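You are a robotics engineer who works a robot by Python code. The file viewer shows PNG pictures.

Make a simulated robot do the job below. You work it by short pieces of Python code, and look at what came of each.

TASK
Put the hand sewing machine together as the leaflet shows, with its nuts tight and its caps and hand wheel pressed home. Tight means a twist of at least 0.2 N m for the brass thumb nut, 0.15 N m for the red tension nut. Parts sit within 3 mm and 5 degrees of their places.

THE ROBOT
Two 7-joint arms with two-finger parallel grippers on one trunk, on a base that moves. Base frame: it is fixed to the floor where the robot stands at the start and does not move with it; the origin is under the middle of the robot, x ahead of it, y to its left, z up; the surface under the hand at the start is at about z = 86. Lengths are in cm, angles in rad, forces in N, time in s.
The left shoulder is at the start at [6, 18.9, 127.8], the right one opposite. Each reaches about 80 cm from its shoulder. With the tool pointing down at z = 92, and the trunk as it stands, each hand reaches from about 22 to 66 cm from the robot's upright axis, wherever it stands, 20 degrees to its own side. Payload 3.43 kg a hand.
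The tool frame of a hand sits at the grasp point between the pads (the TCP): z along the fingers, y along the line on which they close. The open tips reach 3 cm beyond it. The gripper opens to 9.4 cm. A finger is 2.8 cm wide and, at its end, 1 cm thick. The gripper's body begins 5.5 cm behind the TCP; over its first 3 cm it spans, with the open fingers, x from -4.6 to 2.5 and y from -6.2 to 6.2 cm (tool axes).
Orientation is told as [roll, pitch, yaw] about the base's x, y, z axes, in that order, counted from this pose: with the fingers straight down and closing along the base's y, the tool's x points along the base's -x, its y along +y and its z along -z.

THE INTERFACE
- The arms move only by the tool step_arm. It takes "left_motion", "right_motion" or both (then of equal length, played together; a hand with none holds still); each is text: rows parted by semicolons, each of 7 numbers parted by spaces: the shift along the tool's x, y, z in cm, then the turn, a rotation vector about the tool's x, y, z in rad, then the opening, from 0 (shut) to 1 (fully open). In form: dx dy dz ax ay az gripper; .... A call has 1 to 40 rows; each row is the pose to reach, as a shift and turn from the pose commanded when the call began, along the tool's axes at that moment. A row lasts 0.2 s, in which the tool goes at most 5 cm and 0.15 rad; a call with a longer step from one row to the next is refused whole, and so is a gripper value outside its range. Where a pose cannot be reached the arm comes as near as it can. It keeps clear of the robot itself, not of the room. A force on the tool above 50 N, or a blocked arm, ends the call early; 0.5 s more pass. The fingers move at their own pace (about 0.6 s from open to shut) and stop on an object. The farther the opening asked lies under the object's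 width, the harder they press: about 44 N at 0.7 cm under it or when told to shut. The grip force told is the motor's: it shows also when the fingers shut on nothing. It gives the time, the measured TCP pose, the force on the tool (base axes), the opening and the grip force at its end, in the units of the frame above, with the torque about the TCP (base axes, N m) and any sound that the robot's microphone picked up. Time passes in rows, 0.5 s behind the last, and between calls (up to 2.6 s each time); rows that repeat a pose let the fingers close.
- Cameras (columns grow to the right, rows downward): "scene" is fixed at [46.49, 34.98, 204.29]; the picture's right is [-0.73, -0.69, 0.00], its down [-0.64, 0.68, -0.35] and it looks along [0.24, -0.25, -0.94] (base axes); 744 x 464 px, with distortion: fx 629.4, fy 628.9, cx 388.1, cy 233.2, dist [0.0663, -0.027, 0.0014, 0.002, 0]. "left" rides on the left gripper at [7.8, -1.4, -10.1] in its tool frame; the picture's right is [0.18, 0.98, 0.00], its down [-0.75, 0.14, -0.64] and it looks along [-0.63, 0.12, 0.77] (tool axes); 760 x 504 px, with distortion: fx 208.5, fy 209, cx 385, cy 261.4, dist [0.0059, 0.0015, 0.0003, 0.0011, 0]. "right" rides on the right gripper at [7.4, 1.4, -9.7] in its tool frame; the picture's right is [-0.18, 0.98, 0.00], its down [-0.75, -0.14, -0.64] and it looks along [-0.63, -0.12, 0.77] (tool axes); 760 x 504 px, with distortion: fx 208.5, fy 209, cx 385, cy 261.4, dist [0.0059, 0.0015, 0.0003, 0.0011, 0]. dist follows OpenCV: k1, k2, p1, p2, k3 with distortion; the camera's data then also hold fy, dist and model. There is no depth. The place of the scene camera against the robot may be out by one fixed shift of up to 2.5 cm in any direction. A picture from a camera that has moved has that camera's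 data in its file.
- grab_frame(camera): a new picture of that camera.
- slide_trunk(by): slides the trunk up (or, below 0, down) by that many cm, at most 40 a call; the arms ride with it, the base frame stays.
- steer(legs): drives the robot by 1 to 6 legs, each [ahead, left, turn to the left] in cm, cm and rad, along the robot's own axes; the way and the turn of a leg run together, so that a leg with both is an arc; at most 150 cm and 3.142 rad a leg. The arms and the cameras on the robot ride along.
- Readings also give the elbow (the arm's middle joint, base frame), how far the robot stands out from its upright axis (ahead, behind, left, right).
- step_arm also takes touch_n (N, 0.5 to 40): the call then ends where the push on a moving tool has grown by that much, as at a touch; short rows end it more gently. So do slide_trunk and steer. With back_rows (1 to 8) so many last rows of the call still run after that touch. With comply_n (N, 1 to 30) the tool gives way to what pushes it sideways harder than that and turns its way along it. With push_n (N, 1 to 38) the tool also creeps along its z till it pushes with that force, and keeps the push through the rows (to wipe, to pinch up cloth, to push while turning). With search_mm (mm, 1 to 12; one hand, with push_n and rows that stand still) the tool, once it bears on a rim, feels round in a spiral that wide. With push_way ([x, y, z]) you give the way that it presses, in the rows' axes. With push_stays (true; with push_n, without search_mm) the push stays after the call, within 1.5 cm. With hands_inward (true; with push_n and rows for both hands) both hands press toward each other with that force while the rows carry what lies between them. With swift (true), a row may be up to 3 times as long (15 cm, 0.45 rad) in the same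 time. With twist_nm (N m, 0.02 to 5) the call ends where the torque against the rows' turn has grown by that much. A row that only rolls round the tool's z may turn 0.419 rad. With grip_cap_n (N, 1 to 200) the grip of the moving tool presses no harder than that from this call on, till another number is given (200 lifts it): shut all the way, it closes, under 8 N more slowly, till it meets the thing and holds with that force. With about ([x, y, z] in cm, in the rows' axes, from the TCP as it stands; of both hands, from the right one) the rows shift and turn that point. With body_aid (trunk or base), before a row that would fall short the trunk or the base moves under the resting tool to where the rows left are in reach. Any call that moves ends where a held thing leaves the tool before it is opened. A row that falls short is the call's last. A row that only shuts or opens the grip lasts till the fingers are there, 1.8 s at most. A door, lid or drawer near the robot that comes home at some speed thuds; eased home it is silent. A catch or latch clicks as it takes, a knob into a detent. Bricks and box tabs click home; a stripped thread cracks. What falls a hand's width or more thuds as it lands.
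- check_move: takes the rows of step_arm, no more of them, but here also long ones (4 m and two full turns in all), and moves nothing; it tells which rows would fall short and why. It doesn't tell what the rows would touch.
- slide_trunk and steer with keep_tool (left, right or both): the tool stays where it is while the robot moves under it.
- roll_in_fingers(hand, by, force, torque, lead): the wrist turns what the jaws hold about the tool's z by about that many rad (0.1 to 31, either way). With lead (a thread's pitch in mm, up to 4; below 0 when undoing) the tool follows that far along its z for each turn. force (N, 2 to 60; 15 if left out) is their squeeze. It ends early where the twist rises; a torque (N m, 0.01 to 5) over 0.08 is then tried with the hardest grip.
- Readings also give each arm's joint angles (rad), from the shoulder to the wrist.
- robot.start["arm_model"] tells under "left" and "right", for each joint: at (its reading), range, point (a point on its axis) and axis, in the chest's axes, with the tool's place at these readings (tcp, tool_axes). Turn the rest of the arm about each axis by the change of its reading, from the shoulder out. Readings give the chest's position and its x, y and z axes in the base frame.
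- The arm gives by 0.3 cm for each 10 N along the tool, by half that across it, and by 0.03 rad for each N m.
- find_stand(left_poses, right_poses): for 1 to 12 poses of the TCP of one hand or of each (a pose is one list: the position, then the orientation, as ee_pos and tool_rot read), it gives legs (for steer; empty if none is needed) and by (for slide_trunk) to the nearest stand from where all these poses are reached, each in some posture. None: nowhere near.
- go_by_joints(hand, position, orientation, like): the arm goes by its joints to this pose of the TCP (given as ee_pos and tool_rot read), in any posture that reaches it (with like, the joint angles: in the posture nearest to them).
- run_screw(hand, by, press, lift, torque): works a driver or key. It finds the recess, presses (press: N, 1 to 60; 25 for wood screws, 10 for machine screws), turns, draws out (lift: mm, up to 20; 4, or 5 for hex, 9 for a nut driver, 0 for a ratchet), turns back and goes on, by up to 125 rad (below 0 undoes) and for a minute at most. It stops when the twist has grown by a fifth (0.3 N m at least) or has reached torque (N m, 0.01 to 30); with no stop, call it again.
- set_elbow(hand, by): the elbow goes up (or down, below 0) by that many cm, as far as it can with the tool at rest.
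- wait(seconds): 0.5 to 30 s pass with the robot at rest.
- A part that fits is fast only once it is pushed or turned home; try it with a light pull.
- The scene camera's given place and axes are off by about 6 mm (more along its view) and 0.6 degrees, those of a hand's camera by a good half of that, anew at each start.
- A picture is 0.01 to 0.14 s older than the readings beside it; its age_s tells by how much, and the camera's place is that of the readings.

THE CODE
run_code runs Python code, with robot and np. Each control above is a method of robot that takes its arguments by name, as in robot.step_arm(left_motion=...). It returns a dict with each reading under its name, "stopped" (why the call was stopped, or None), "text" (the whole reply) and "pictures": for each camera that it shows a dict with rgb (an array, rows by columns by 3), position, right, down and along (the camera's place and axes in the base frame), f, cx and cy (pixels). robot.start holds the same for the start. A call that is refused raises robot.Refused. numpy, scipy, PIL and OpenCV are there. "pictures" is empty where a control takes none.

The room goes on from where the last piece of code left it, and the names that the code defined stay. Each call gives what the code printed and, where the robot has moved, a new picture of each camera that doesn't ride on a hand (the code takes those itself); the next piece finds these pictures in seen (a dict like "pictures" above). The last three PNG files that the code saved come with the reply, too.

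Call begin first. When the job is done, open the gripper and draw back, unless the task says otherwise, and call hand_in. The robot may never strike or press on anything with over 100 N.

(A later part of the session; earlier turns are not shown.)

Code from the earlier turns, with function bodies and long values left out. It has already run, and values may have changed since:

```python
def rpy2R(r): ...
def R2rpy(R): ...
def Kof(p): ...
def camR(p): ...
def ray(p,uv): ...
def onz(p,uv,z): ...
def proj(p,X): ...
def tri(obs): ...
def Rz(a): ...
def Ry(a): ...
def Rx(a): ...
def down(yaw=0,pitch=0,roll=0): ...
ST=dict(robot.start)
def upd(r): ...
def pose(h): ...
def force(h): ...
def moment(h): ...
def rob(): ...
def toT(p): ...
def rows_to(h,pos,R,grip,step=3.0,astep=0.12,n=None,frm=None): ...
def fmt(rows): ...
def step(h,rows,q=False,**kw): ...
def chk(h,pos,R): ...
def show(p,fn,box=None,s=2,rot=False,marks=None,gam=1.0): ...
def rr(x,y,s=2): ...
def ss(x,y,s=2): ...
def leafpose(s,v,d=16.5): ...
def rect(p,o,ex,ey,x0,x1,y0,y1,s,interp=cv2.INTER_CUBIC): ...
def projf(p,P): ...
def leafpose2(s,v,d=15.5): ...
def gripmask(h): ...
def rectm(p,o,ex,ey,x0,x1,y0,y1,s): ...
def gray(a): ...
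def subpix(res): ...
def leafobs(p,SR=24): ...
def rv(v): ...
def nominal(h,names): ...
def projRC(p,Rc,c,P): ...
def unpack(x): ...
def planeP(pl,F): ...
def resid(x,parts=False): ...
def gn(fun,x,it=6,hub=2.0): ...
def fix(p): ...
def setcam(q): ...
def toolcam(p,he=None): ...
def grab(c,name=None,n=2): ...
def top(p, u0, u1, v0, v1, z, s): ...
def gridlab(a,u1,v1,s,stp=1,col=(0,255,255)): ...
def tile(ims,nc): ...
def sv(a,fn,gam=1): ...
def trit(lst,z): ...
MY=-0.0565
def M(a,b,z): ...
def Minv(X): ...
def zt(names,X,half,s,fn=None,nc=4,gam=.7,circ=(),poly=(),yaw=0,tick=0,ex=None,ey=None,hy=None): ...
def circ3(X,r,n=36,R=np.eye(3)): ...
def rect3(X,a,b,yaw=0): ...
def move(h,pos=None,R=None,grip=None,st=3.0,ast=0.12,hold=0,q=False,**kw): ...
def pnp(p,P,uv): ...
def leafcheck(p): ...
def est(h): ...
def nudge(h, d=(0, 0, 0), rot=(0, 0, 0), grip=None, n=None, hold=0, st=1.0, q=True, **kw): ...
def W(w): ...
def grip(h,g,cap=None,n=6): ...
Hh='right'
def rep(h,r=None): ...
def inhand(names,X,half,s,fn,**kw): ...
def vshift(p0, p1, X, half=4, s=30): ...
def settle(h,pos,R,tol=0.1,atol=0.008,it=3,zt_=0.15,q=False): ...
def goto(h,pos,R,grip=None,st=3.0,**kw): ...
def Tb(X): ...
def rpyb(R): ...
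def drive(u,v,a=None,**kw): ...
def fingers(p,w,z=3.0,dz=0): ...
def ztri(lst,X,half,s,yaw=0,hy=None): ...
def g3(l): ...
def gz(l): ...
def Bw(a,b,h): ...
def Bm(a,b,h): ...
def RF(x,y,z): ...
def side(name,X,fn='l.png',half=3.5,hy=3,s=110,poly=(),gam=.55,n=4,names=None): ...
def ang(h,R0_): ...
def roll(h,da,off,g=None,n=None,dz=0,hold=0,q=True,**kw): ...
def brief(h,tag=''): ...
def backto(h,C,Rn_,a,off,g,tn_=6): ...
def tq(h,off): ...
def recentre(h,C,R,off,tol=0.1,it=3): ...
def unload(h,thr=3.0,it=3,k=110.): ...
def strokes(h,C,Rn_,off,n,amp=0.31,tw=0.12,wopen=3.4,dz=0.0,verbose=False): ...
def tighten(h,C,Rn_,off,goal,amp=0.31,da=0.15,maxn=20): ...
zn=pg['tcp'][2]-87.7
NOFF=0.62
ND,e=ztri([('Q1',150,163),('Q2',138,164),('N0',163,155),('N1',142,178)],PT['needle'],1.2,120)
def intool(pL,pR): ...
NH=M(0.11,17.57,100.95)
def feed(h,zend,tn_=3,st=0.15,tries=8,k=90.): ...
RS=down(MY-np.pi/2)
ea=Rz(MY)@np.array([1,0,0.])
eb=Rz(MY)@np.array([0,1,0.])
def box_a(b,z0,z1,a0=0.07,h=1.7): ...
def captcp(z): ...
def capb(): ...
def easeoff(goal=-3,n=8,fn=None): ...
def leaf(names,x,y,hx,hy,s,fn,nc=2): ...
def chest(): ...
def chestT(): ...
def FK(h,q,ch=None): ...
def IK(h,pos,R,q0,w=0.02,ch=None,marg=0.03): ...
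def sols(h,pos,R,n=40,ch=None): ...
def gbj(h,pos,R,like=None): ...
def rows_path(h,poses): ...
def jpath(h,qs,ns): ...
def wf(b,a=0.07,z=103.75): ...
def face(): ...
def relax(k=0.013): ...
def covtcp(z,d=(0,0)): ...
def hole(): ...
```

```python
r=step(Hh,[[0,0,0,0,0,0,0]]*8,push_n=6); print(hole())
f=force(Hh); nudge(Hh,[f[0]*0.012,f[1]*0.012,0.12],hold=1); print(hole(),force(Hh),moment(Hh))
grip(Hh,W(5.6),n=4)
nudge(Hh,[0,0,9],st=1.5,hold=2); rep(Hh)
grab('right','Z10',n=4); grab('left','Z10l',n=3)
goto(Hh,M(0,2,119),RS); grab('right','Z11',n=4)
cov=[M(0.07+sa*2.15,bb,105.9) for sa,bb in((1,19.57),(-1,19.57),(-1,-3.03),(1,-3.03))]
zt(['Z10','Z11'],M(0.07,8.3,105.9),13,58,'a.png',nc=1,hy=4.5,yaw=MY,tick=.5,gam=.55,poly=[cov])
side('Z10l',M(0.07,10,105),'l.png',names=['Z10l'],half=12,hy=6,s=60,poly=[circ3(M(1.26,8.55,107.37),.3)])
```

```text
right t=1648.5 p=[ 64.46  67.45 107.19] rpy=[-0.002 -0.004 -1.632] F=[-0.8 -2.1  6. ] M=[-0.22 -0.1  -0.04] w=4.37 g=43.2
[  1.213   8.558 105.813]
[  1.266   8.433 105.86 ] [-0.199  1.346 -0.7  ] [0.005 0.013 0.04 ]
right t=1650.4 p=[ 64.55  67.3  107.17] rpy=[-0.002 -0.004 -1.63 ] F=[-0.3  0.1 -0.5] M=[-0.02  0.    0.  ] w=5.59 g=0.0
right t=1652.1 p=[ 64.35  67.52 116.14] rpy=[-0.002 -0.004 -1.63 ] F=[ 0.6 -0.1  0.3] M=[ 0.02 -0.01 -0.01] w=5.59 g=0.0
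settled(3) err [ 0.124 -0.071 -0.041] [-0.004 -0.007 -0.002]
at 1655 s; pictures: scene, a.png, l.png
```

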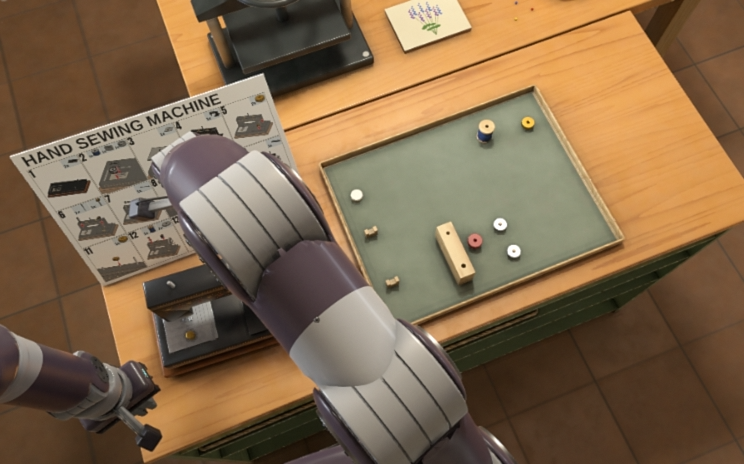

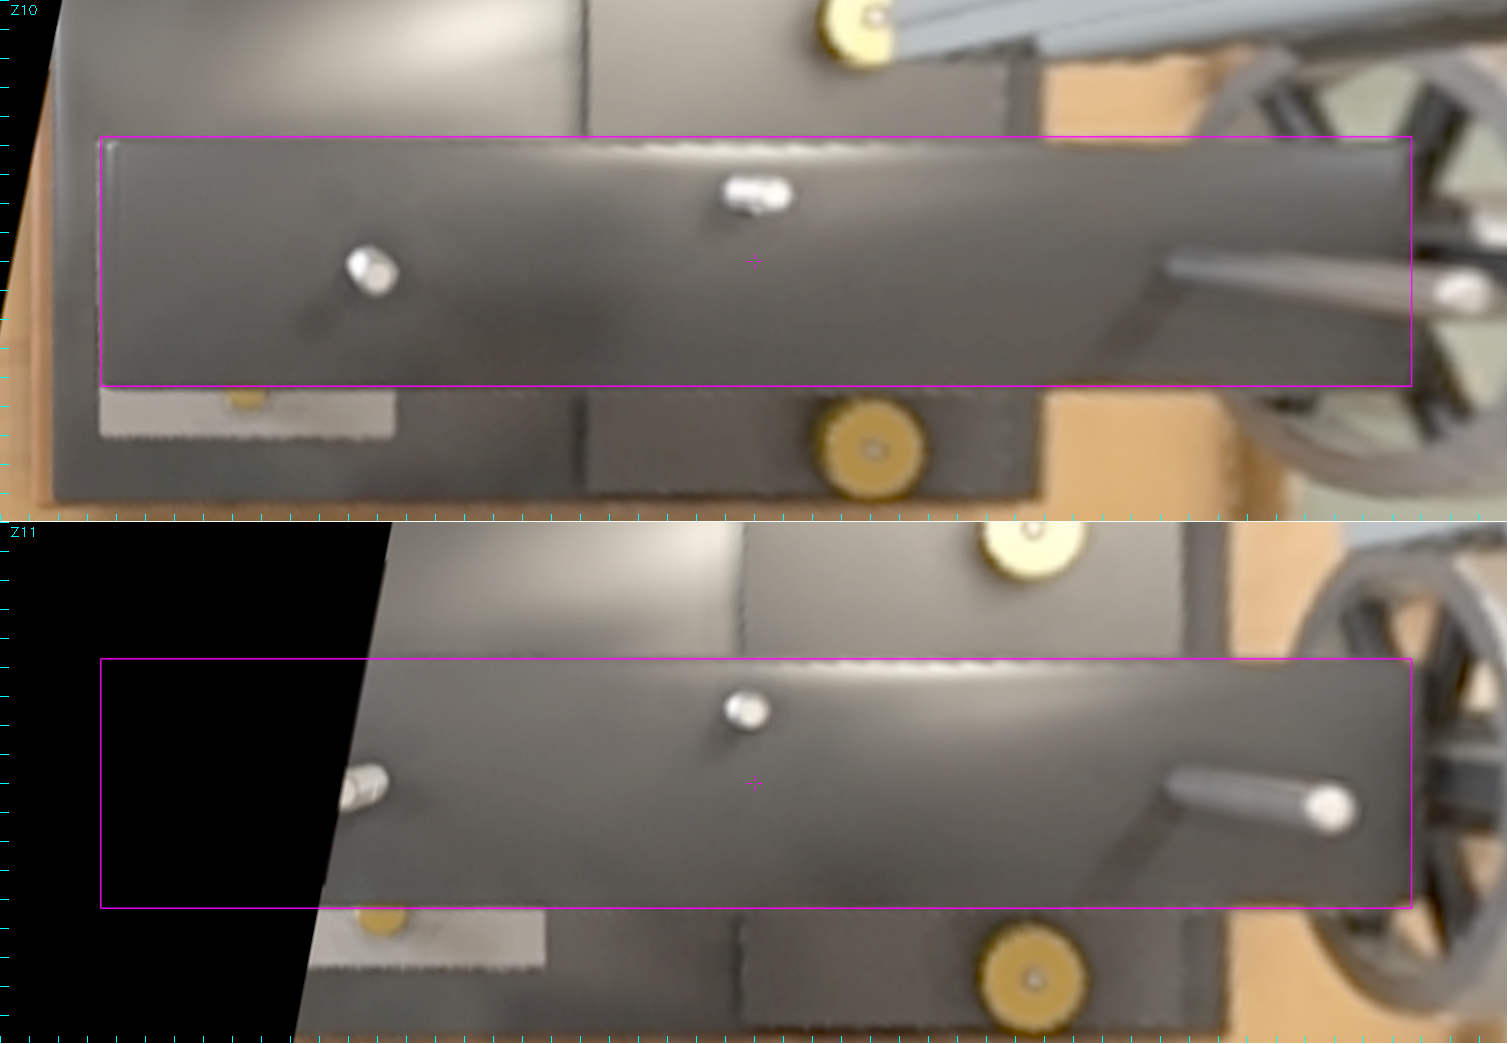

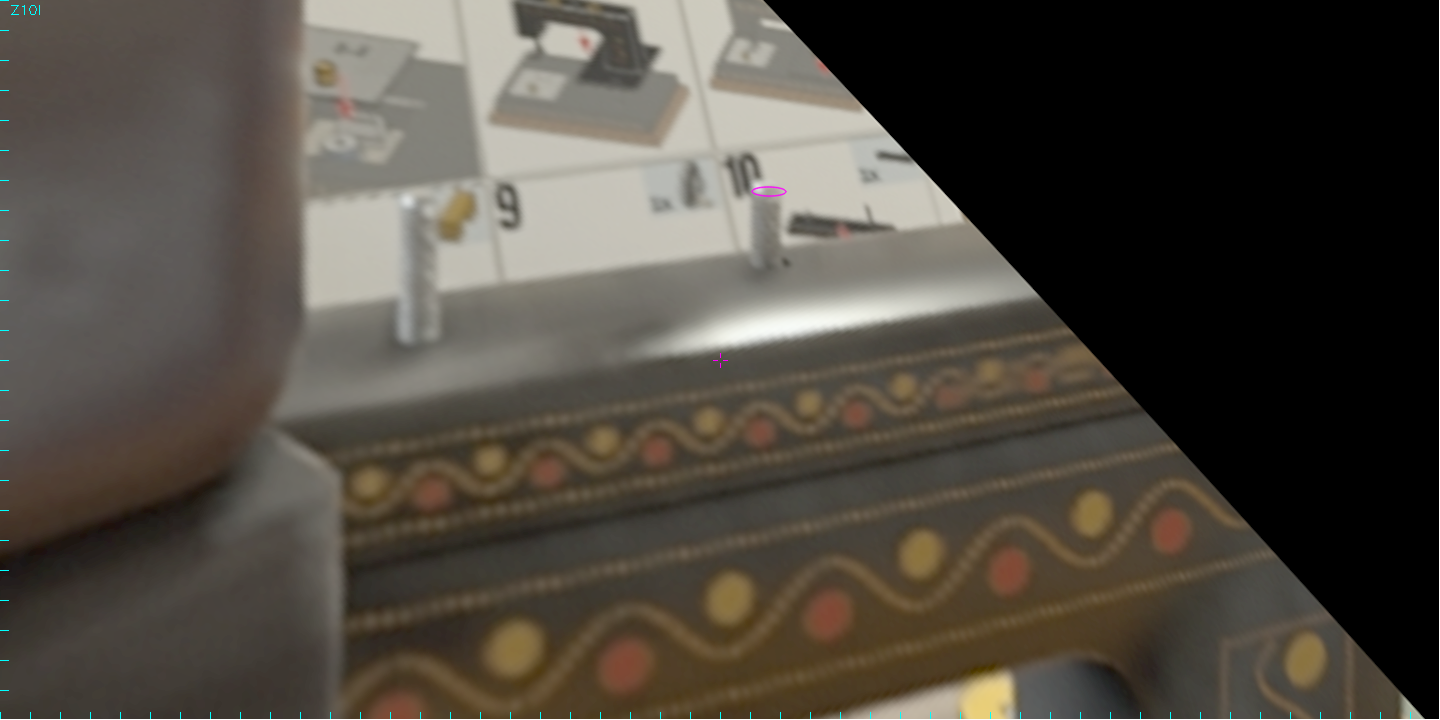

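```python
X=M(0.07,8.3,105.9)
P,e=ztri([('Z10',1463,291),('Z11',1330,284)],X,13,58,yaw=MY,hy=4.5); print('long',Minv(P),e)
P,e=ztri([('Z10',775,194),('Z11',750,188)],X,13,58,yaw=MY,hy=4.5); print('stud',Minv(P),e)
print(NOFF,zn,NH,ND)
move('left',[47,86,118],down(0.1),q=True); move('left',RF(27.5,30,122),down(0),q=True)
move(Hh,RF(36,-14,121),down(-0.7),q=True)
drive(11.5,8)
drive(15.3,5,1.2)
upd(robot.slide_trunk(by=-12)); print(ST['chest position'],pose(Hh)[0],pose('left')[0])
move(Hh,[62,8,108],down(0.2),grip=W(4.5))
goto(Hh,[82,1,99],down(0)); grab('right','n0',n=3)
goto(Hh,[79.7,0.9,95],down(0)); grab('right','n1',n=3)
zt(['n0','n1'],[79.7,0.9,87.7],2.5,140,'a.png',tick=.5,circ=[1.3,.33])
```

```text
long [  0.039   0.75  110.709] [0.2 0.3]
stud [  1.295   8.469 107.202] [0.5 0.6]
0.62 1.9915170509923144 [ 65.022  76.756 100.95 ] [ 61.789  26.653 100.007]
robot [10.978  7.994  0.004] None [41.1, 26.1, 35.2, 26.7]
robot [15.326  5.359  1.203] None [41.0, 25.2, 34.7, 26.6]
[16.28, -1.85, 129.03] [ 41.641  33.696 109.09 ] [ -2.645  42.157 110.04 ]
right t=1674.7 p=[ 62.16   7.89 108.03] rpy=[-0.     0.004  0.198] F=[-0.4  0.3 -0.7] M=[ 0.03 -0.01  0.05] w=4.48 g=0.1
settled(3) err [-0.012  0.137 -0.141] [-0.001 -0.002 -0.003]
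settled(2) err [ 0.005 -0.064 -0.005] [0.007 0.002 0.002]
at 1681 s; pictures: scene, a.png
```

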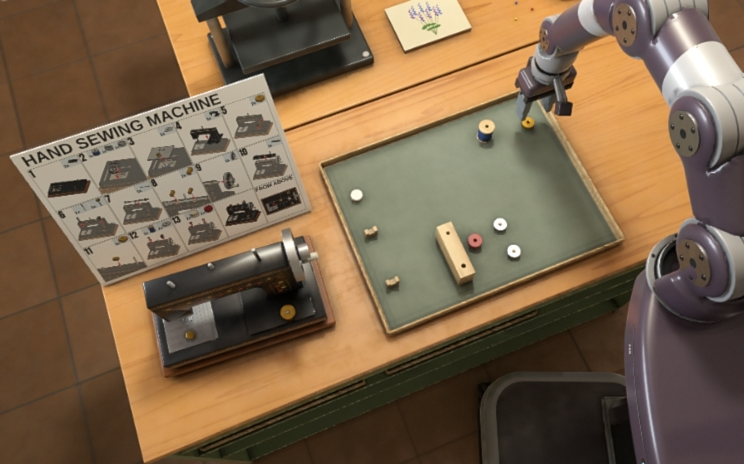

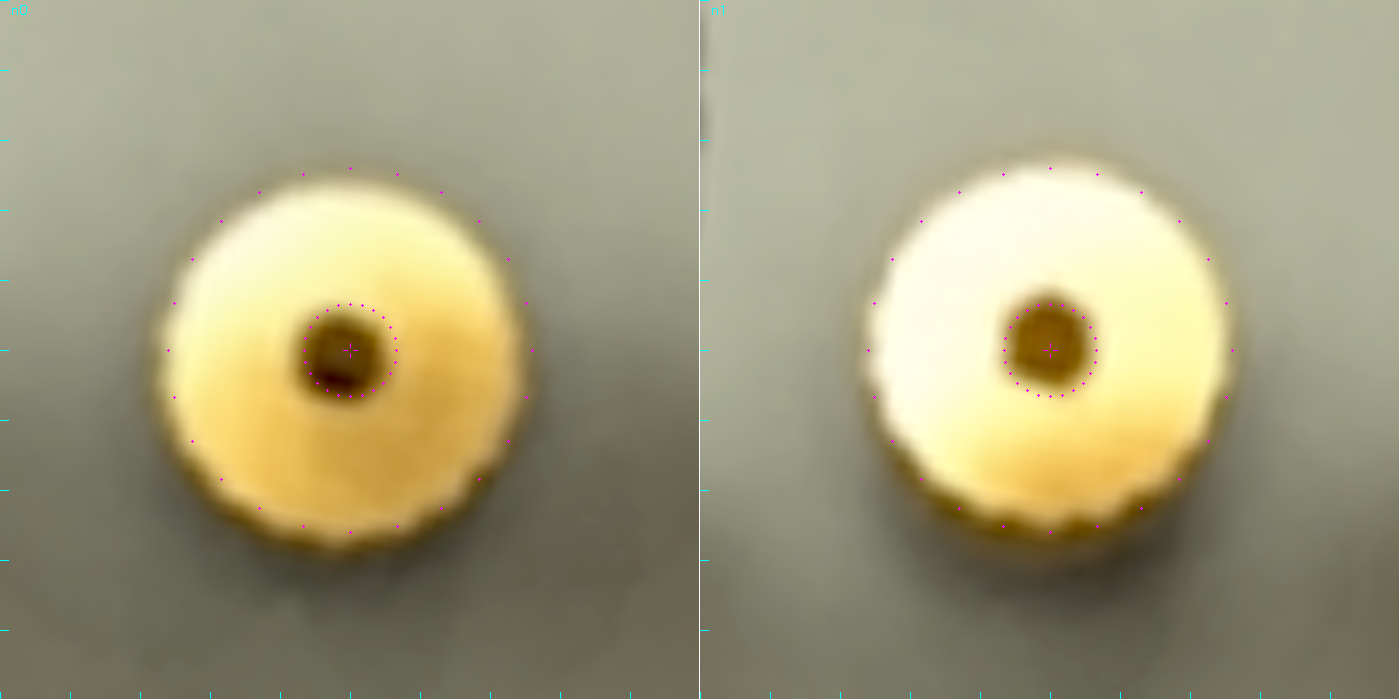

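```python
def pick(X,z,yaw,wopen,zup=3.0,lift=6,cap=200,name='pk',capl=10):
    Rg=down(yaw)
    goto(Hh,[X[0],X[1],z+zup],Rg,grip=W(wopen),tol=0.08)
    ok=feed(Hh,z+0.05,st=0.3)
    if not ok: raise RuntimeError('touch while descending')
    settle(Hh,[X[0],X[1],z],Rg,tol=0.08,atol=0.006,zt_=0.08)
    grab('right',name+'0',n=2)
    grip(Hh,0,cap=capl,n=7); grip(Hh,0,cap=cap,n=3)
    pg,Rgg=est(Hh); print('gripped at',pg,R2rpy(Rgg))
    grab('right',name+'1',n=2)
    nudge(Hh,[0,0,lift],st=1.0,hold=2); rep(Hh)
    grab('right',name+'2',n=4); return pg
pg=pick([79.7,0.93],89.75,0,4.0,name='n3')
zn=pg[2]-87.7; print(zn)
inhand(['n30','n31','n32'],[0,0,zn],2.2,110,'a.png',tick=.5,circ=[1.3,.33])
```

```text
settled(3) err [ 0.     0.053 -0.134] [ 0.002 -0.    -0.003]
z [79.87  0.93 89.93] F [-1.   0.3  0. ] M [-0.02 -0.01  0.01] 
z [79.71  0.95 89.79] F [0.4 0.6 0.3] M [-0.05 -0.02  0.01] 
settled(0) err [0.008 0.023 0.039] [ 0.003  0.    -0.002]
right t=1688.8 p=[79.83  0.94 89.95] rpy=[ 0.002  0.004 -0.002] F=[-0.6 -0.4  1.1] M=[-0.02  0.04 -0.01] w=2.45 g=10.6
right t=1689.5 p=[79.8   0.98 89.95] rpy=[ 0.001  0.004 -0.002] F=[ 0.3 -0.8  0.7] M=[-0.03 -0.04  0.  ] w=2.4 g=42.0
gripped at [79.746  0.965 89.826] [ 0.     0.003 -0.002]
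right t=1691.6 p=[79.74  1.02 95.71] rpy=[ 0.001  0.004 -0.002] F=[ 0.3  0.3 -1. ] M=[-0.03  0.01  0.  ] w=2.4 g=42.0
2.125889159208185
at 1692 s; pictures: scene, a.png
```

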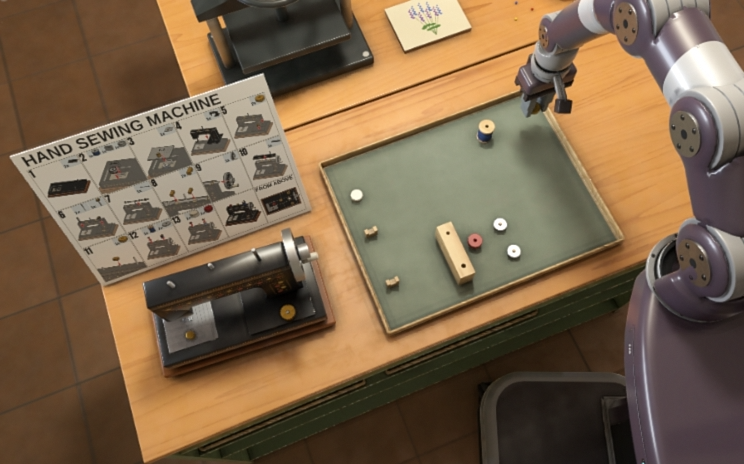

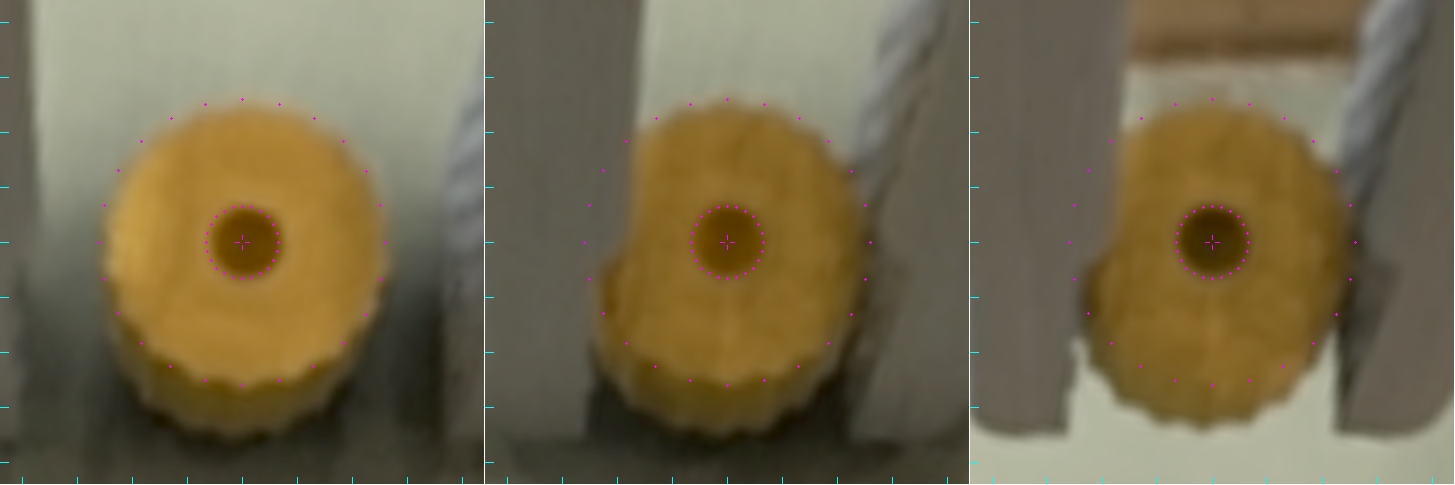

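```python
def to_machine(v):
    move(Hh,[pose(Hh)[0][0]-3,pose(Hh)[0][1],108],q=True)
    move(Hh,RF(36,-14,110),down(rob()[2]-0.7),q=True)
    upd(robot.slide_trunk(by=float(140-ST['chest position'][2])))
    if rob()[2]>0.1: drive(11.5,rob()[1],0)
    drive(16.5,v); rep(Hh)
to_machine(76)
RN=down(MY)
STD=M(1.27,8.52,107.3)
move(Hh,[STD[0],STD[1],118],RN,q=True)
goto(Hh,[STD[0]+1,STD[1],116],RN); grab('right','n4',n=3)
goto(Hh,[STD[0],STD[1],113],RN); grab('right','n5',n=3)
print(ST['right_joint angles'])
zt(['n4','n5','Z10','Z11'],STD,2,90,'a.png',tick=.5,circ=[.3],yaw=MY,gam=.6)
```

```text
robot [11.605  5.169 -0.012] None [41.2, 26.4, 34.9, 26.5]
robot [16.506 76.55  -0.003] None [41.5, 25.6, 35.0, 26.6]
right t=1709.9 p=[ 52.73  62.11 120.55] rpy=[-0.006 -0.001 -0.703] F=[ 0.4 -0.  -0.3] M=[0.01 0.03 0.  ] w=2.4 g=41.5
settled(0) err [ 0.011 -0.03  -0.061] [-0.001  0.001 -0.002]
settled(1) err [ 0.081 -0.003 -0.018] [-0.001  0.002  0.006]
[-0.239, 0.75, 0.454, 1.347, 0.0, 0.59, 0.283]
at 1714 s; pictures: scene, a.png
```

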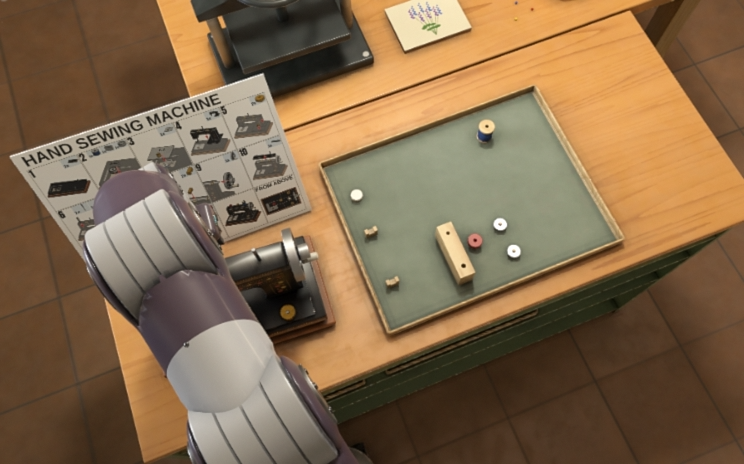

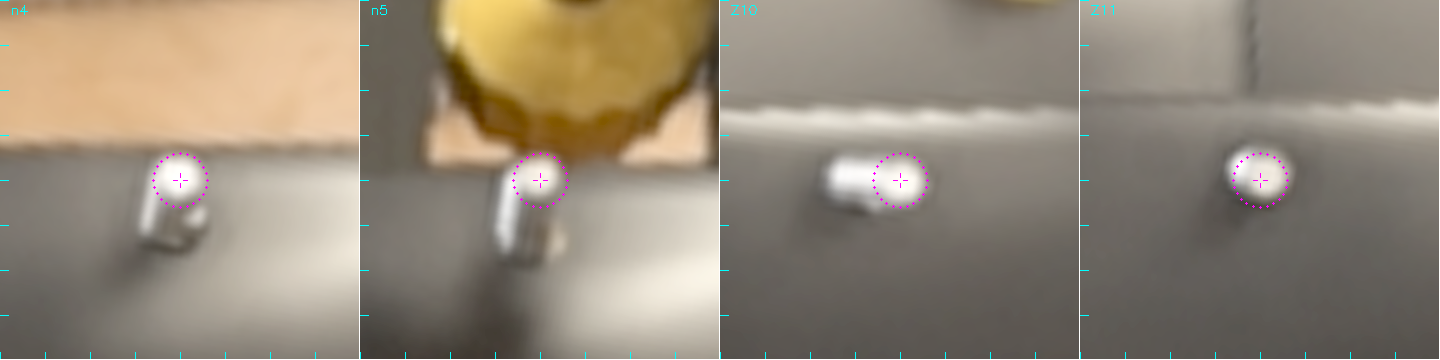

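```python
STD=M(1.29,8.54,107.3)
goto(Hh,[STD[0],STD[1],111.3],RN,tol=0.06,atol=0.005)
feed(Hh,109.2,tn_=2.5,st=0.1)
print(Minv(est(Hh)[0]))
grab('right','n6',n=3)
zt(['n6'],STD,2.5,130,'a.png',tick=.5,circ=[.3],yaw=MY,gam=.6)
```

```text
settled(3) err [ 0.013 -0.059  0.062] [ 0.003 -0.007 -0.004]
right t=1720.7 p=[ 65.76  67.71 109.77] rpy=[ 0.003 -0.009 -0.061] F=[ 2.   0.3 -0.5] M=[ 0.01 -0.06 -0.03] w=2.4 g=41.5 | stopped in row 17 (right hand): the force on the tool changed by as much as was asked; the commanded pose now lies on the row's line, as far along as the tool got
z [ 65.73  67.7  109.73] F [ 2.   0.3 -0.5] M [ 0.01 -0.06 -0.03] stop
[  1.326   8.567 109.73 ]
at 1721 s; pictures: scene, a.png
```

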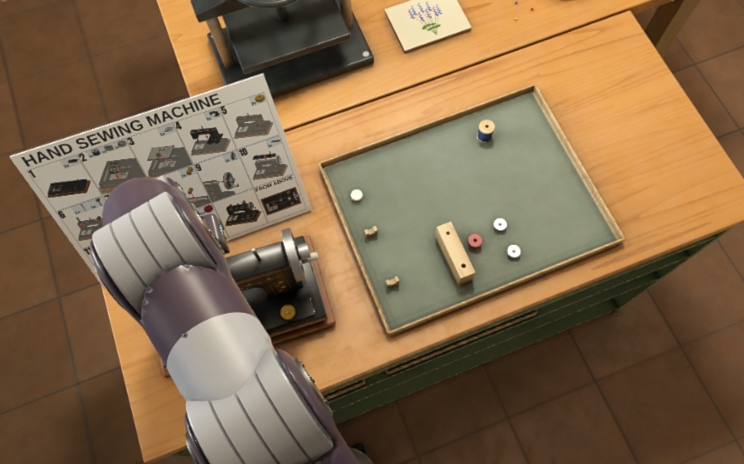

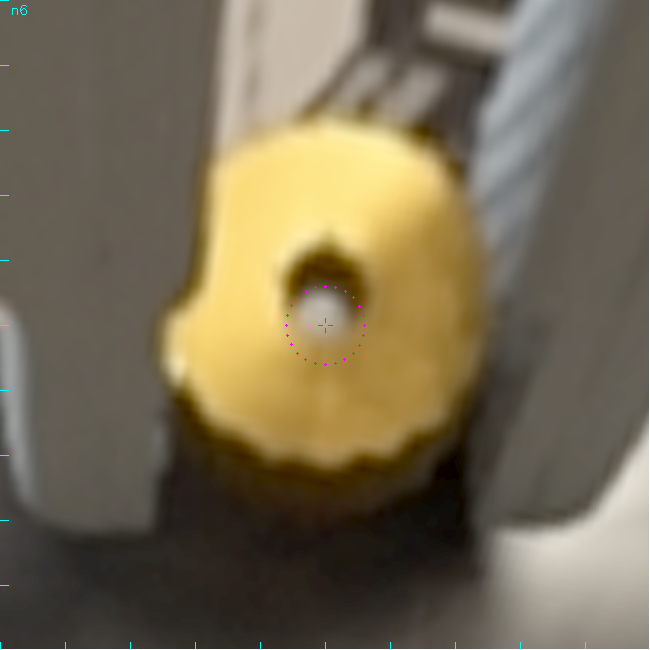

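```python
NOFF=0.0
r=step(Hh,[[0,0,0,0,0,0,0]]*6,push_n=3); brief(Hh)
for i in range(3):
    r=roll(Hh,0.5,0,n=5,twist_nm=0.15,dz=0.008); brief(Hh,str(r.get('stopped'))); unload(Hh,3)
    if r.get('stopped'): break
print(Minv(est(Hh)[0]),ST['right_joint angles'])
```

```text
right t=1722.0 p=[ 65.77  67.71 109.76] rpy=[ 0.003 -0.009 -0.061] F=[ 0.6 -2.2  4.5] M=[-0.04  0.02 -0.01] w=2.4 g=41.2
 ang=0.00 c=[ 65.77  67.71 109.76] F=[ 0.6 -2.2  4.5] M=[-0.044  0.023 -0.01 ] w=2.4
None ang=0.49 c=[ 65.77  67.69 109.76] F=[ 0.2 -2.2  4.6] M=[ 0.008 -0.04   0.05 ] w=2.4
None ang=1.00 c=[ 65.74  67.68 109.75] F=[ 1.6 -4.3  3.9] M=[-0.068 -0.043  0.01 ] w=2.4
None ang=1.50 c=[ 65.72  67.67 109.74] F=[-1.4 -2.4  4.2] M=[-0.006 -0.058 -0.01 ] w=2.39
[  1.272   8.508 109.635] [-0.241, 0.822, 0.476, 1.306, -0.005, 0.536, 1.798]
at 1727 s; pictures: scene
```

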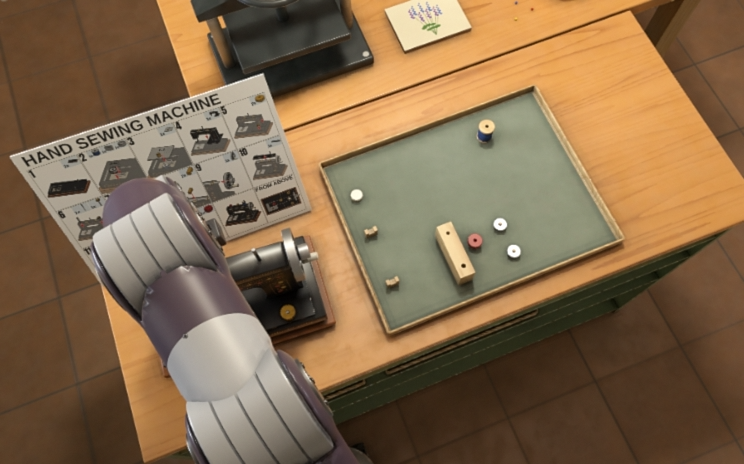

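```python
zz=109.62
for i in range(5):
    r=strokes(Hh,[STD[0],STD[1],zz],RN,0,1,amp=1.4,tw=0.12,wopen=3.4,dz=0.045,verbose=True); zz-=0.045
    if r.get('stopped'): break
grab('right','n7',n=3)
zt(['n6','n7'],STD,2.5,130,'a.png',tick=.5,circ=[.3],yaw=MY,gam=.6)
```

```text
0 w=2.46 Fshut=[-1.9  0.9  0.6] ang=1.40 c=[ 65.6   67.65 109.72] F=[-1.1  0.8  0.7] T=-0.060
0 w=2.38 Fshut=[-1.3 -0.1 -0.1] ang=1.40 c=[ 65.7   67.59 109.47] F=[-2.  -0.1 -0.6] T=-0.020
0 w=2.48 Fshut=[-2.3  0.6  0.6] ang=1.40 c=[ 65.68  67.76 109.51] F=[-1.8 -0.8 -0.3] T=-0.030
0 w=2.37 Fshut=[ 0.5  1.5 -0.9] ang=1.40 c=[ 65.65  67.72 109.38] F=[ 4.   2.8 -0.1] T=-0.020
0 w=2.49 Fshut=[-0.2  0.9  1.4] ang=1.40 c=[ 65.71  67.65 109.41] F=[ 0.8  0.4 -2.1] T=0.040
at 1783 s; pictures: scene, a.png
```

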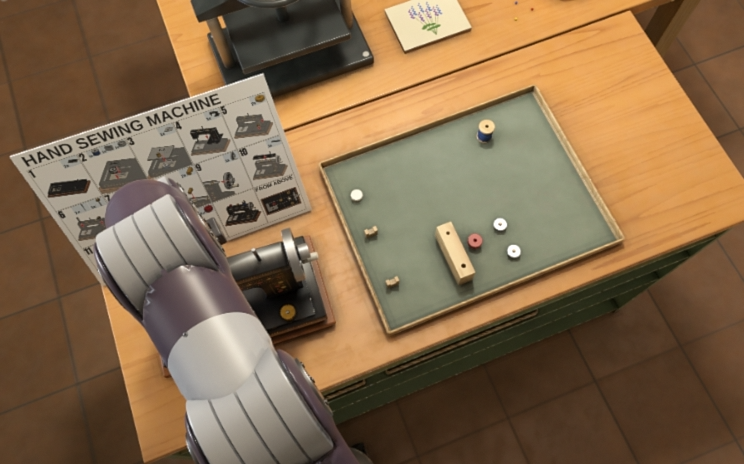

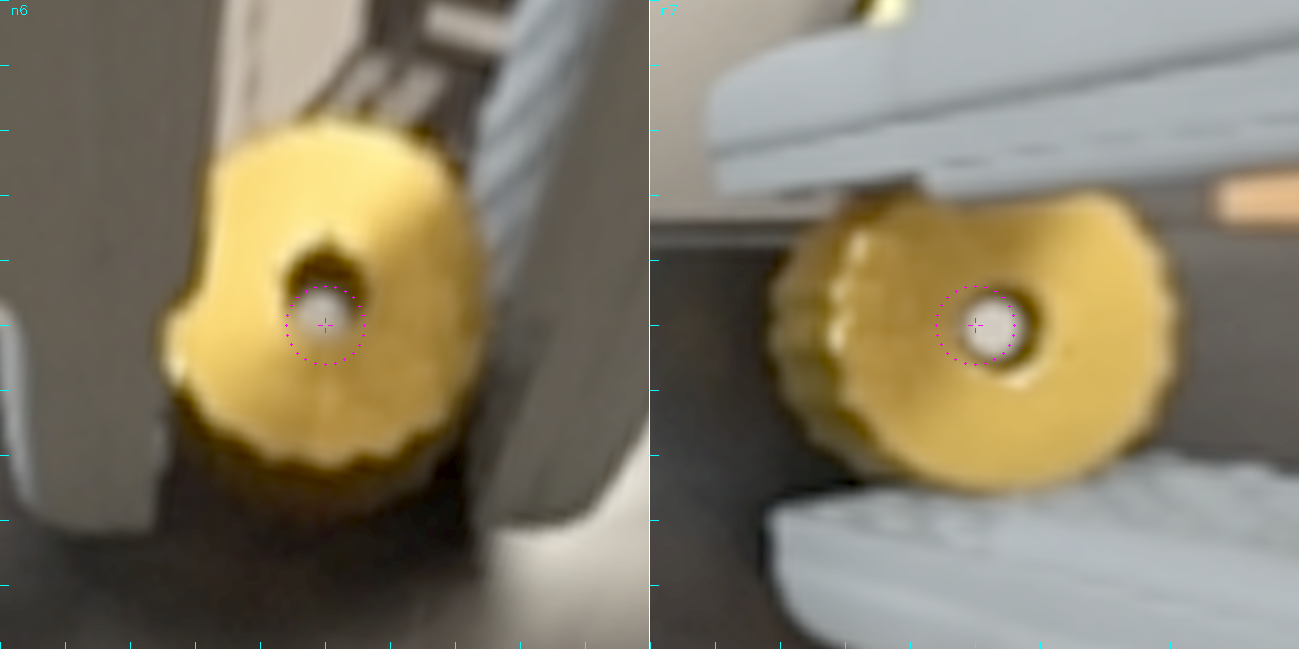

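```python
for i in range(6):
    r=strokes(Hh,[STD[0],STD[1],max(zz,109.28)],RN,0,1,amp=1.4,tw=0.12,wopen=3.4,dz=0.04,verbose=True); zz-=0.045
    if r.get('stopped'): break
grab('right','n8',n=3)
zt(['n7','n8'],STD,2.5,130,'a.png',tick=.5,circ=[.3],yaw=MY,gam=.6)
```

```text
0 w=2.4 Fshut=[0.7 1.6 1.1] ang=1.40 c=[ 65.6   67.64 109.36] F=[-2.1 -0.7 -0.5] T=-0.040
0 w=2.48 Fshut=[-2.9  1.6  1. ] ang=1.41 c=[ 65.77  67.73 109.29] F=[ 0.5 -2.  -0.5] T=-0.000
0 w=2.4 Fshut=[-1.1  1.8 -0.2] ang=1.40 c=[ 65.6   67.76 109.37] F=[-0.8 -2.9  0.7] T=-0.050
right t=1826.3 p=[ 65.69  67.64 109.27] rpy=[-0.002  0.005 -0.104] F=[-1.4  1.2  1.5] M=[-0.01  0.07 -0.08] w=2.38 g=44.2 | stopped in row 10 (right hand): the torque grew by the amount asked; the commanded pose is now the measured one
0 w=2.45 Fshut=[-1.9 -0.6 -0.2] ang=0.05 c=[ 65.69  67.64 109.27] F=[-1.4  1.2  1.5] T=0.080
at 1826 s; pictures: scene, a.png
```

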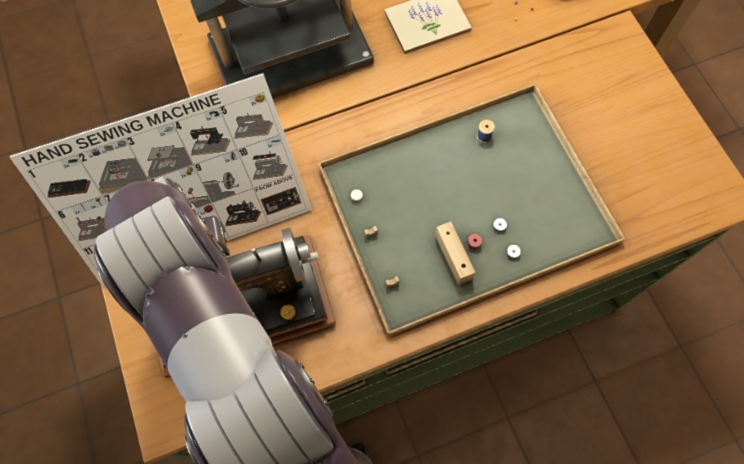

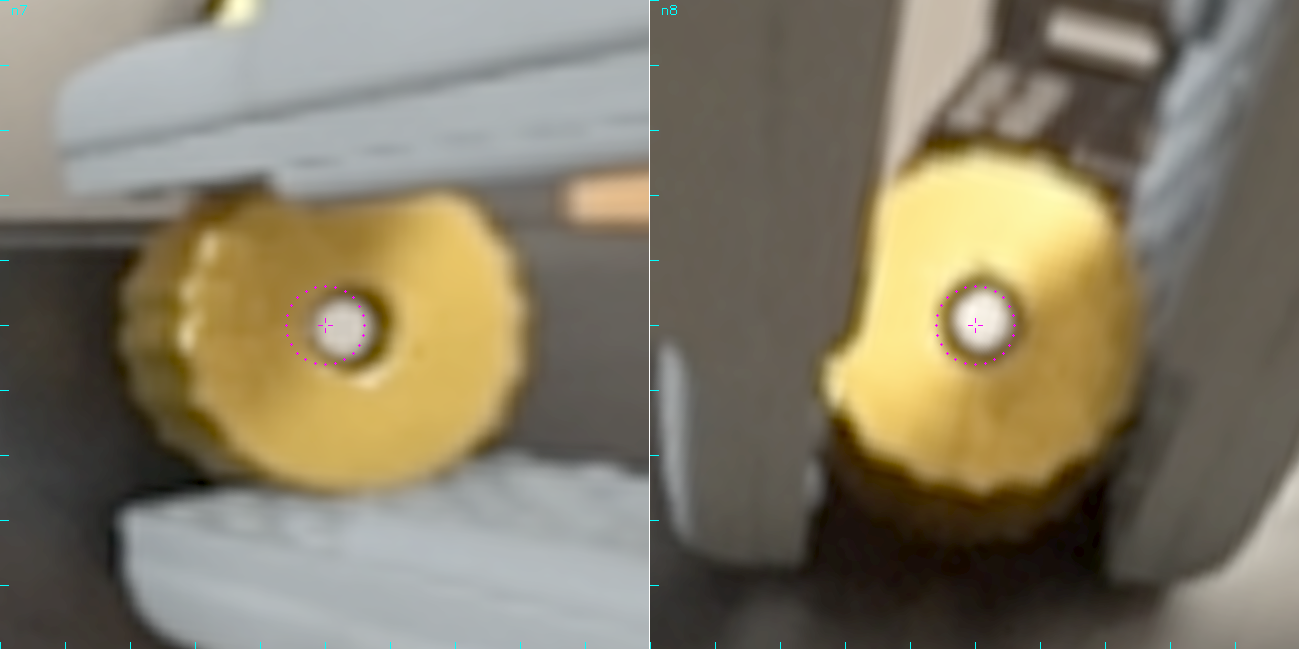

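```python
T=tighten(Hh,[STD[0],STD[1],109.28],RN,0,0.29,amp=1.6,da=0.15,maxn=16)
r=upd(robot.wait(seconds=1.0)); rep(Hh,r); print(tq(Hh,0))
```

```text
ang=0.185 T=0.140 F=[-2.4 -0.6  1. ] w=2.38 g=43.7 []
ang=0.337 T=0.160 F=[-2.8 -0.8 -0.3] w=2.36 g=44.1 []
ang=0.493 T=0.050 F=[ 0.9 -0.1  0.2] w=2.36 g=44.6 []
ang=0.639 T=0.180 F=[0.6 0.6 0.7] w=2.36 g=44.1 []
ang=0.787 T=0.230 F=[4.5 1.3 0.2] w=2.36 g=43.4 []
ang=0.937 T=0.220 F=[2.  1.1 0. ] w=2.36 g=44.4 []
ang=1.086 T=0.270 F=[1.5 3.1 0.5] w=2.36 g=44.7 []
ang=1.233 T=0.350 F=[2.7 2.9 0. ] w=2.36 g=44.5 []
right t=1838.0 p=[ 65.71  67.64 109.26] rpy=[-0.004  0.003 -1.297] F=[2.5 2.4 0.5] M=[ 0.02 -0.02  0.06] w=2.36 g=43.9
-0.060142681672426396
at 1838 s; pictures: scene
```

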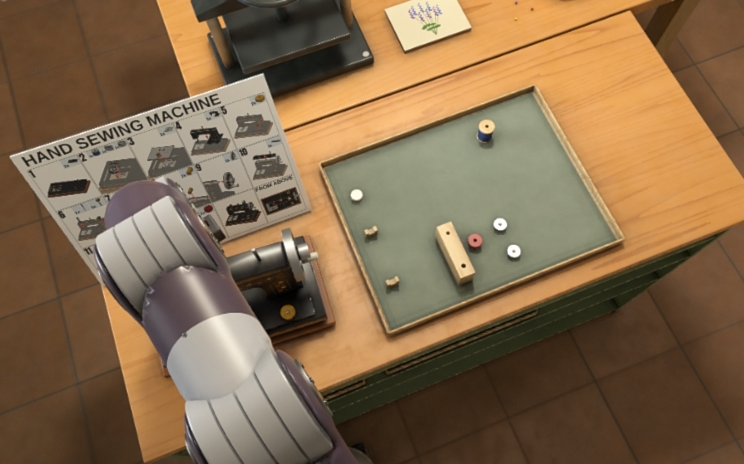

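```python
a0=ang(Hh,RN); r=roll(Hh,0.08,0,n=4,twist_nm=0.22); print(ang(Hh,RN)-a0,-tq(Hh,0),r.get('stopped'))
grip(Hh,W(3.8),n=4)
nudge(Hh,[0,0,8],st=1.5,hold=1)
goto(Hh,M(0,8.5,118),RS); grab('right','n9',n=4)
goto(Hh,M(0,2,119),RS); grab('right','n10',n=4)
goto(Hh,M(1,15,116),RN); grab('right','n11',n=4)
goto(Hh,M(1,1,118),RN); grab('right','n12',n=4)
zt(['n9','n10'],M(0.07,8.3,105.9),13,58,'a.png',nc=1,hy=4.5,yaw=MY,tick=.5,gam=.55,poly=[cov])
SP=M(0.05,14.95,107.9); LP=M(0.05,0.8,110.75)
a1=zt(['n9','n11','Z10'],SP,1.5,120,None,tick=.5,circ=[.3],yaw=MY,gam=.6)
a2=zt(['n9','n10','n12'],LP,1.5,120,None,tick=.5,circ=[.3],yaw=MY,gam=.6)
sv(np.vstack([a1,a2]),'b.png')
```

```text
0.07800714130378417 0.26010859241371276 None
right t=1841.4 p=[ 65.6   67.56 109.35] rpy=[-0.002  0.002 -1.383] F=[ 0.3  0.  -0.5] M=[-0.   -0.02  0.01] w=3.78 g=0.1
settled(3) err [-0.033  0.14  -0.002] [-0.003 -0.004  0.001]
settled(3) err [ 0.122 -0.177 -0.134] [0.001 0.004 0.002]
settled(2) err [-0.022 -0.036 -0.034] [-0.     0.006 -0.003]
settled(3) err [-0.073  0.038 -0.122] [-0.005  0.002  0.002]
at 1856 s; pictures: scene, a.png, b.png
```

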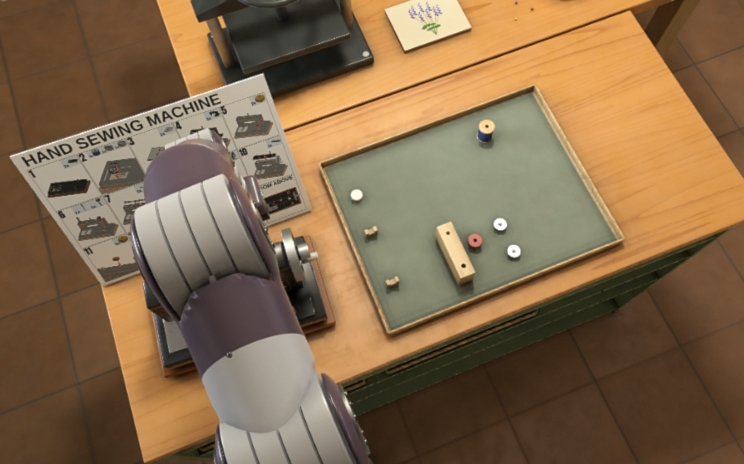

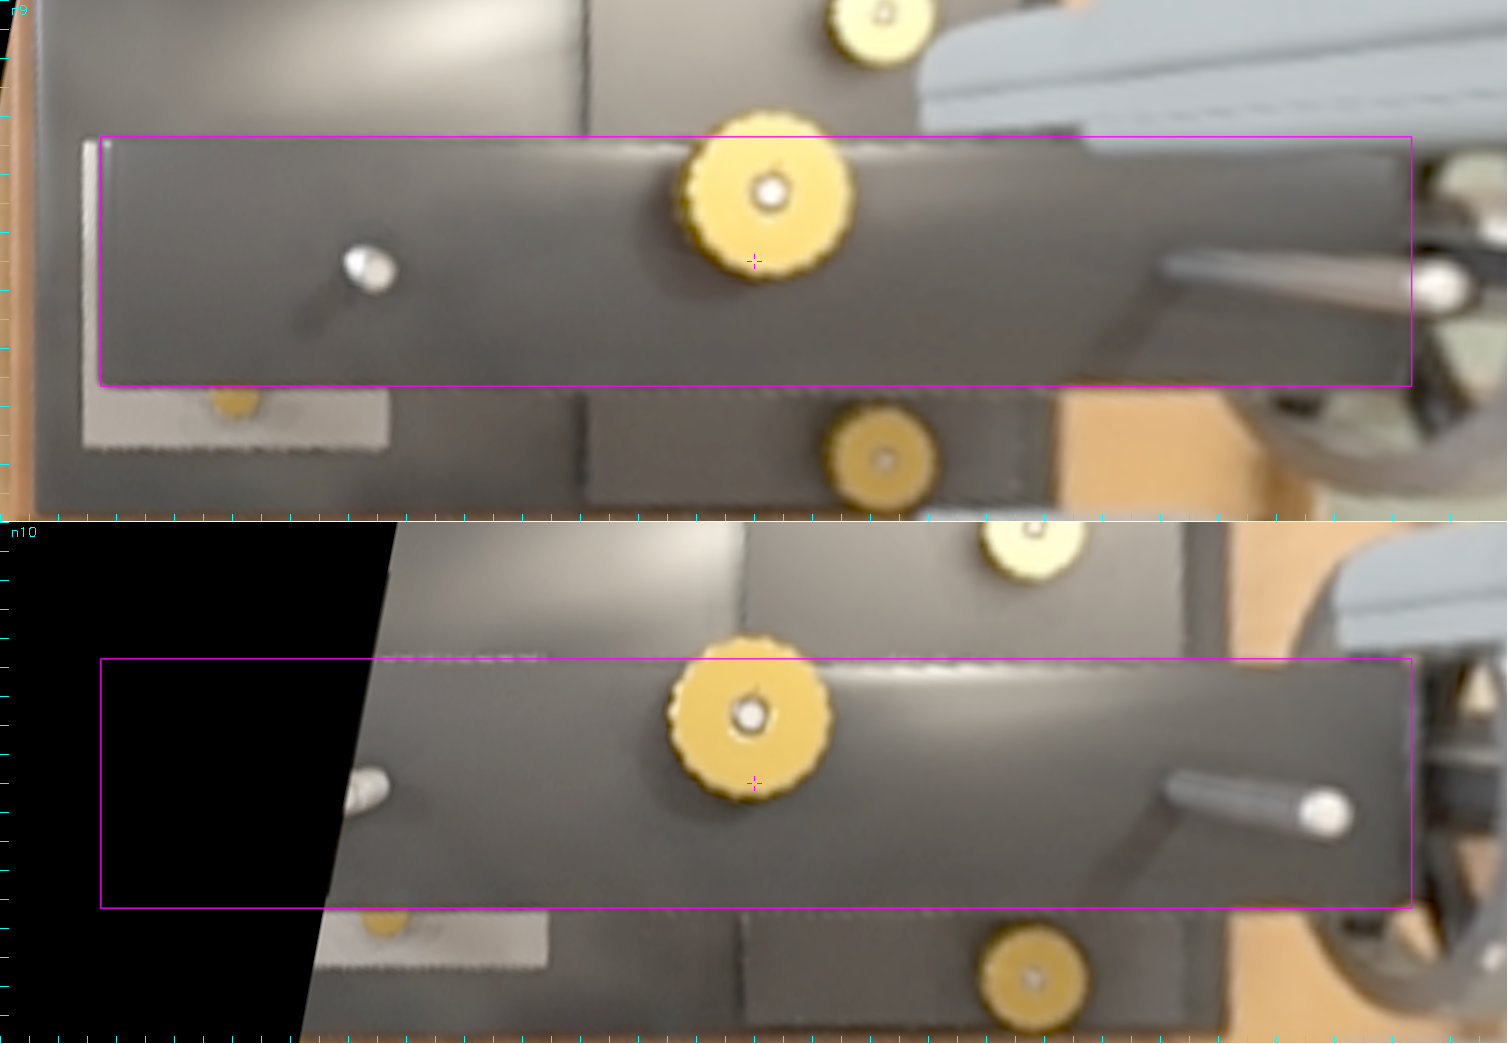

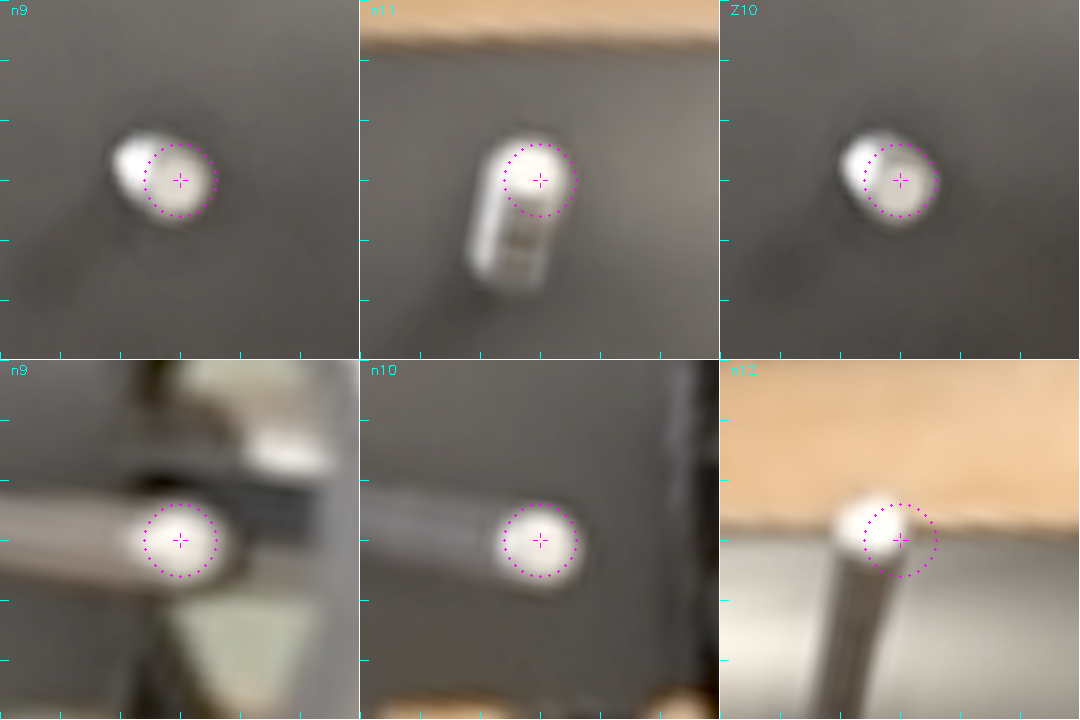

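```python
P,e=ztri([('n9',178,184),('n11',172,171),('Z10',180,187)],SP,1.5,120,yaw=MY); print('short',Minv(P),e); SP1=P
P,e=ztri([('n9',183,181),('n10',178,184),('n12',153,167)],LP,1.5,120,yaw=MY); print('long',Minv(P),e); LP1=P
def to_tray(v,hd,z=128.5):
    move(Hh,[pose(Hh)[0][0],pose(Hh)[0][1],max(pose(Hh)[0][2],120)],q=True)
    move(Hh,RF(36,-14,121),down(-0.7),q=True)
    if hd: drive(11.5,v); drive(15.3,v,hd)
    else: drive(16.5,v)
    upd(robot.slide_trunk(by=float(z-ST['chest position'][2]))); print(ST['chest position'],pose(Hh)[0],pose('left')[0])
to_tray(12,1.2)
move(Hh,[62,12,108],down(0.2),grip=W(5.5))
goto(Hh,[83,10.2,101],down(0)); grab('right','s0',n=3)
goto(Hh,[80.7,10.2,98],down(0)); grab('right','s1',n=3)
goto(Hh,[80.7,10.2,98],down(-1.2)); grab('right','s2',n=3)
zt(['s0','s1','s2'],[80.7,10.18,90.5],3,80,'a.png',tick=.5,circ=[1.7,.35])
```

```text
short [  0.024  15.    108.167] [0.2 0.4 0.5]
long [  0.049   1.021 111.055] [0.2 0.5 0.4]
robot [11.816 12.138 -0.009] None [41.1, 25.0, 35.0, 26.4]
robot [14.967 12.012  1.215] None [41.1, 25.8, 35.0, 26.4]
[18.8, 4.3, 128.72] [ 40.334  41.105 109.59 ] [ -3.286  48.543 109.62 ]
right t=1874.4 p=[ 62.18  12.27 107.55] rpy=[0.001 0.002 0.205] F=[-0.7  0.5  0.7] M=[ 0.03  0.01 -0.01] w=5.48 g=0.0
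settled(2) err [-0.06   0.062  0.044] [-0.003 -0.001 -0.001]
settled(0) err [ 0.041 -0.023 -0.008] [ 0.005 -0.001 -0.   ]
settled(3) err [ 0.003 -0.071 -0.073] [ 0.    -0.002 -0.008]
at 1884 s; pictures: scene, a.png
```

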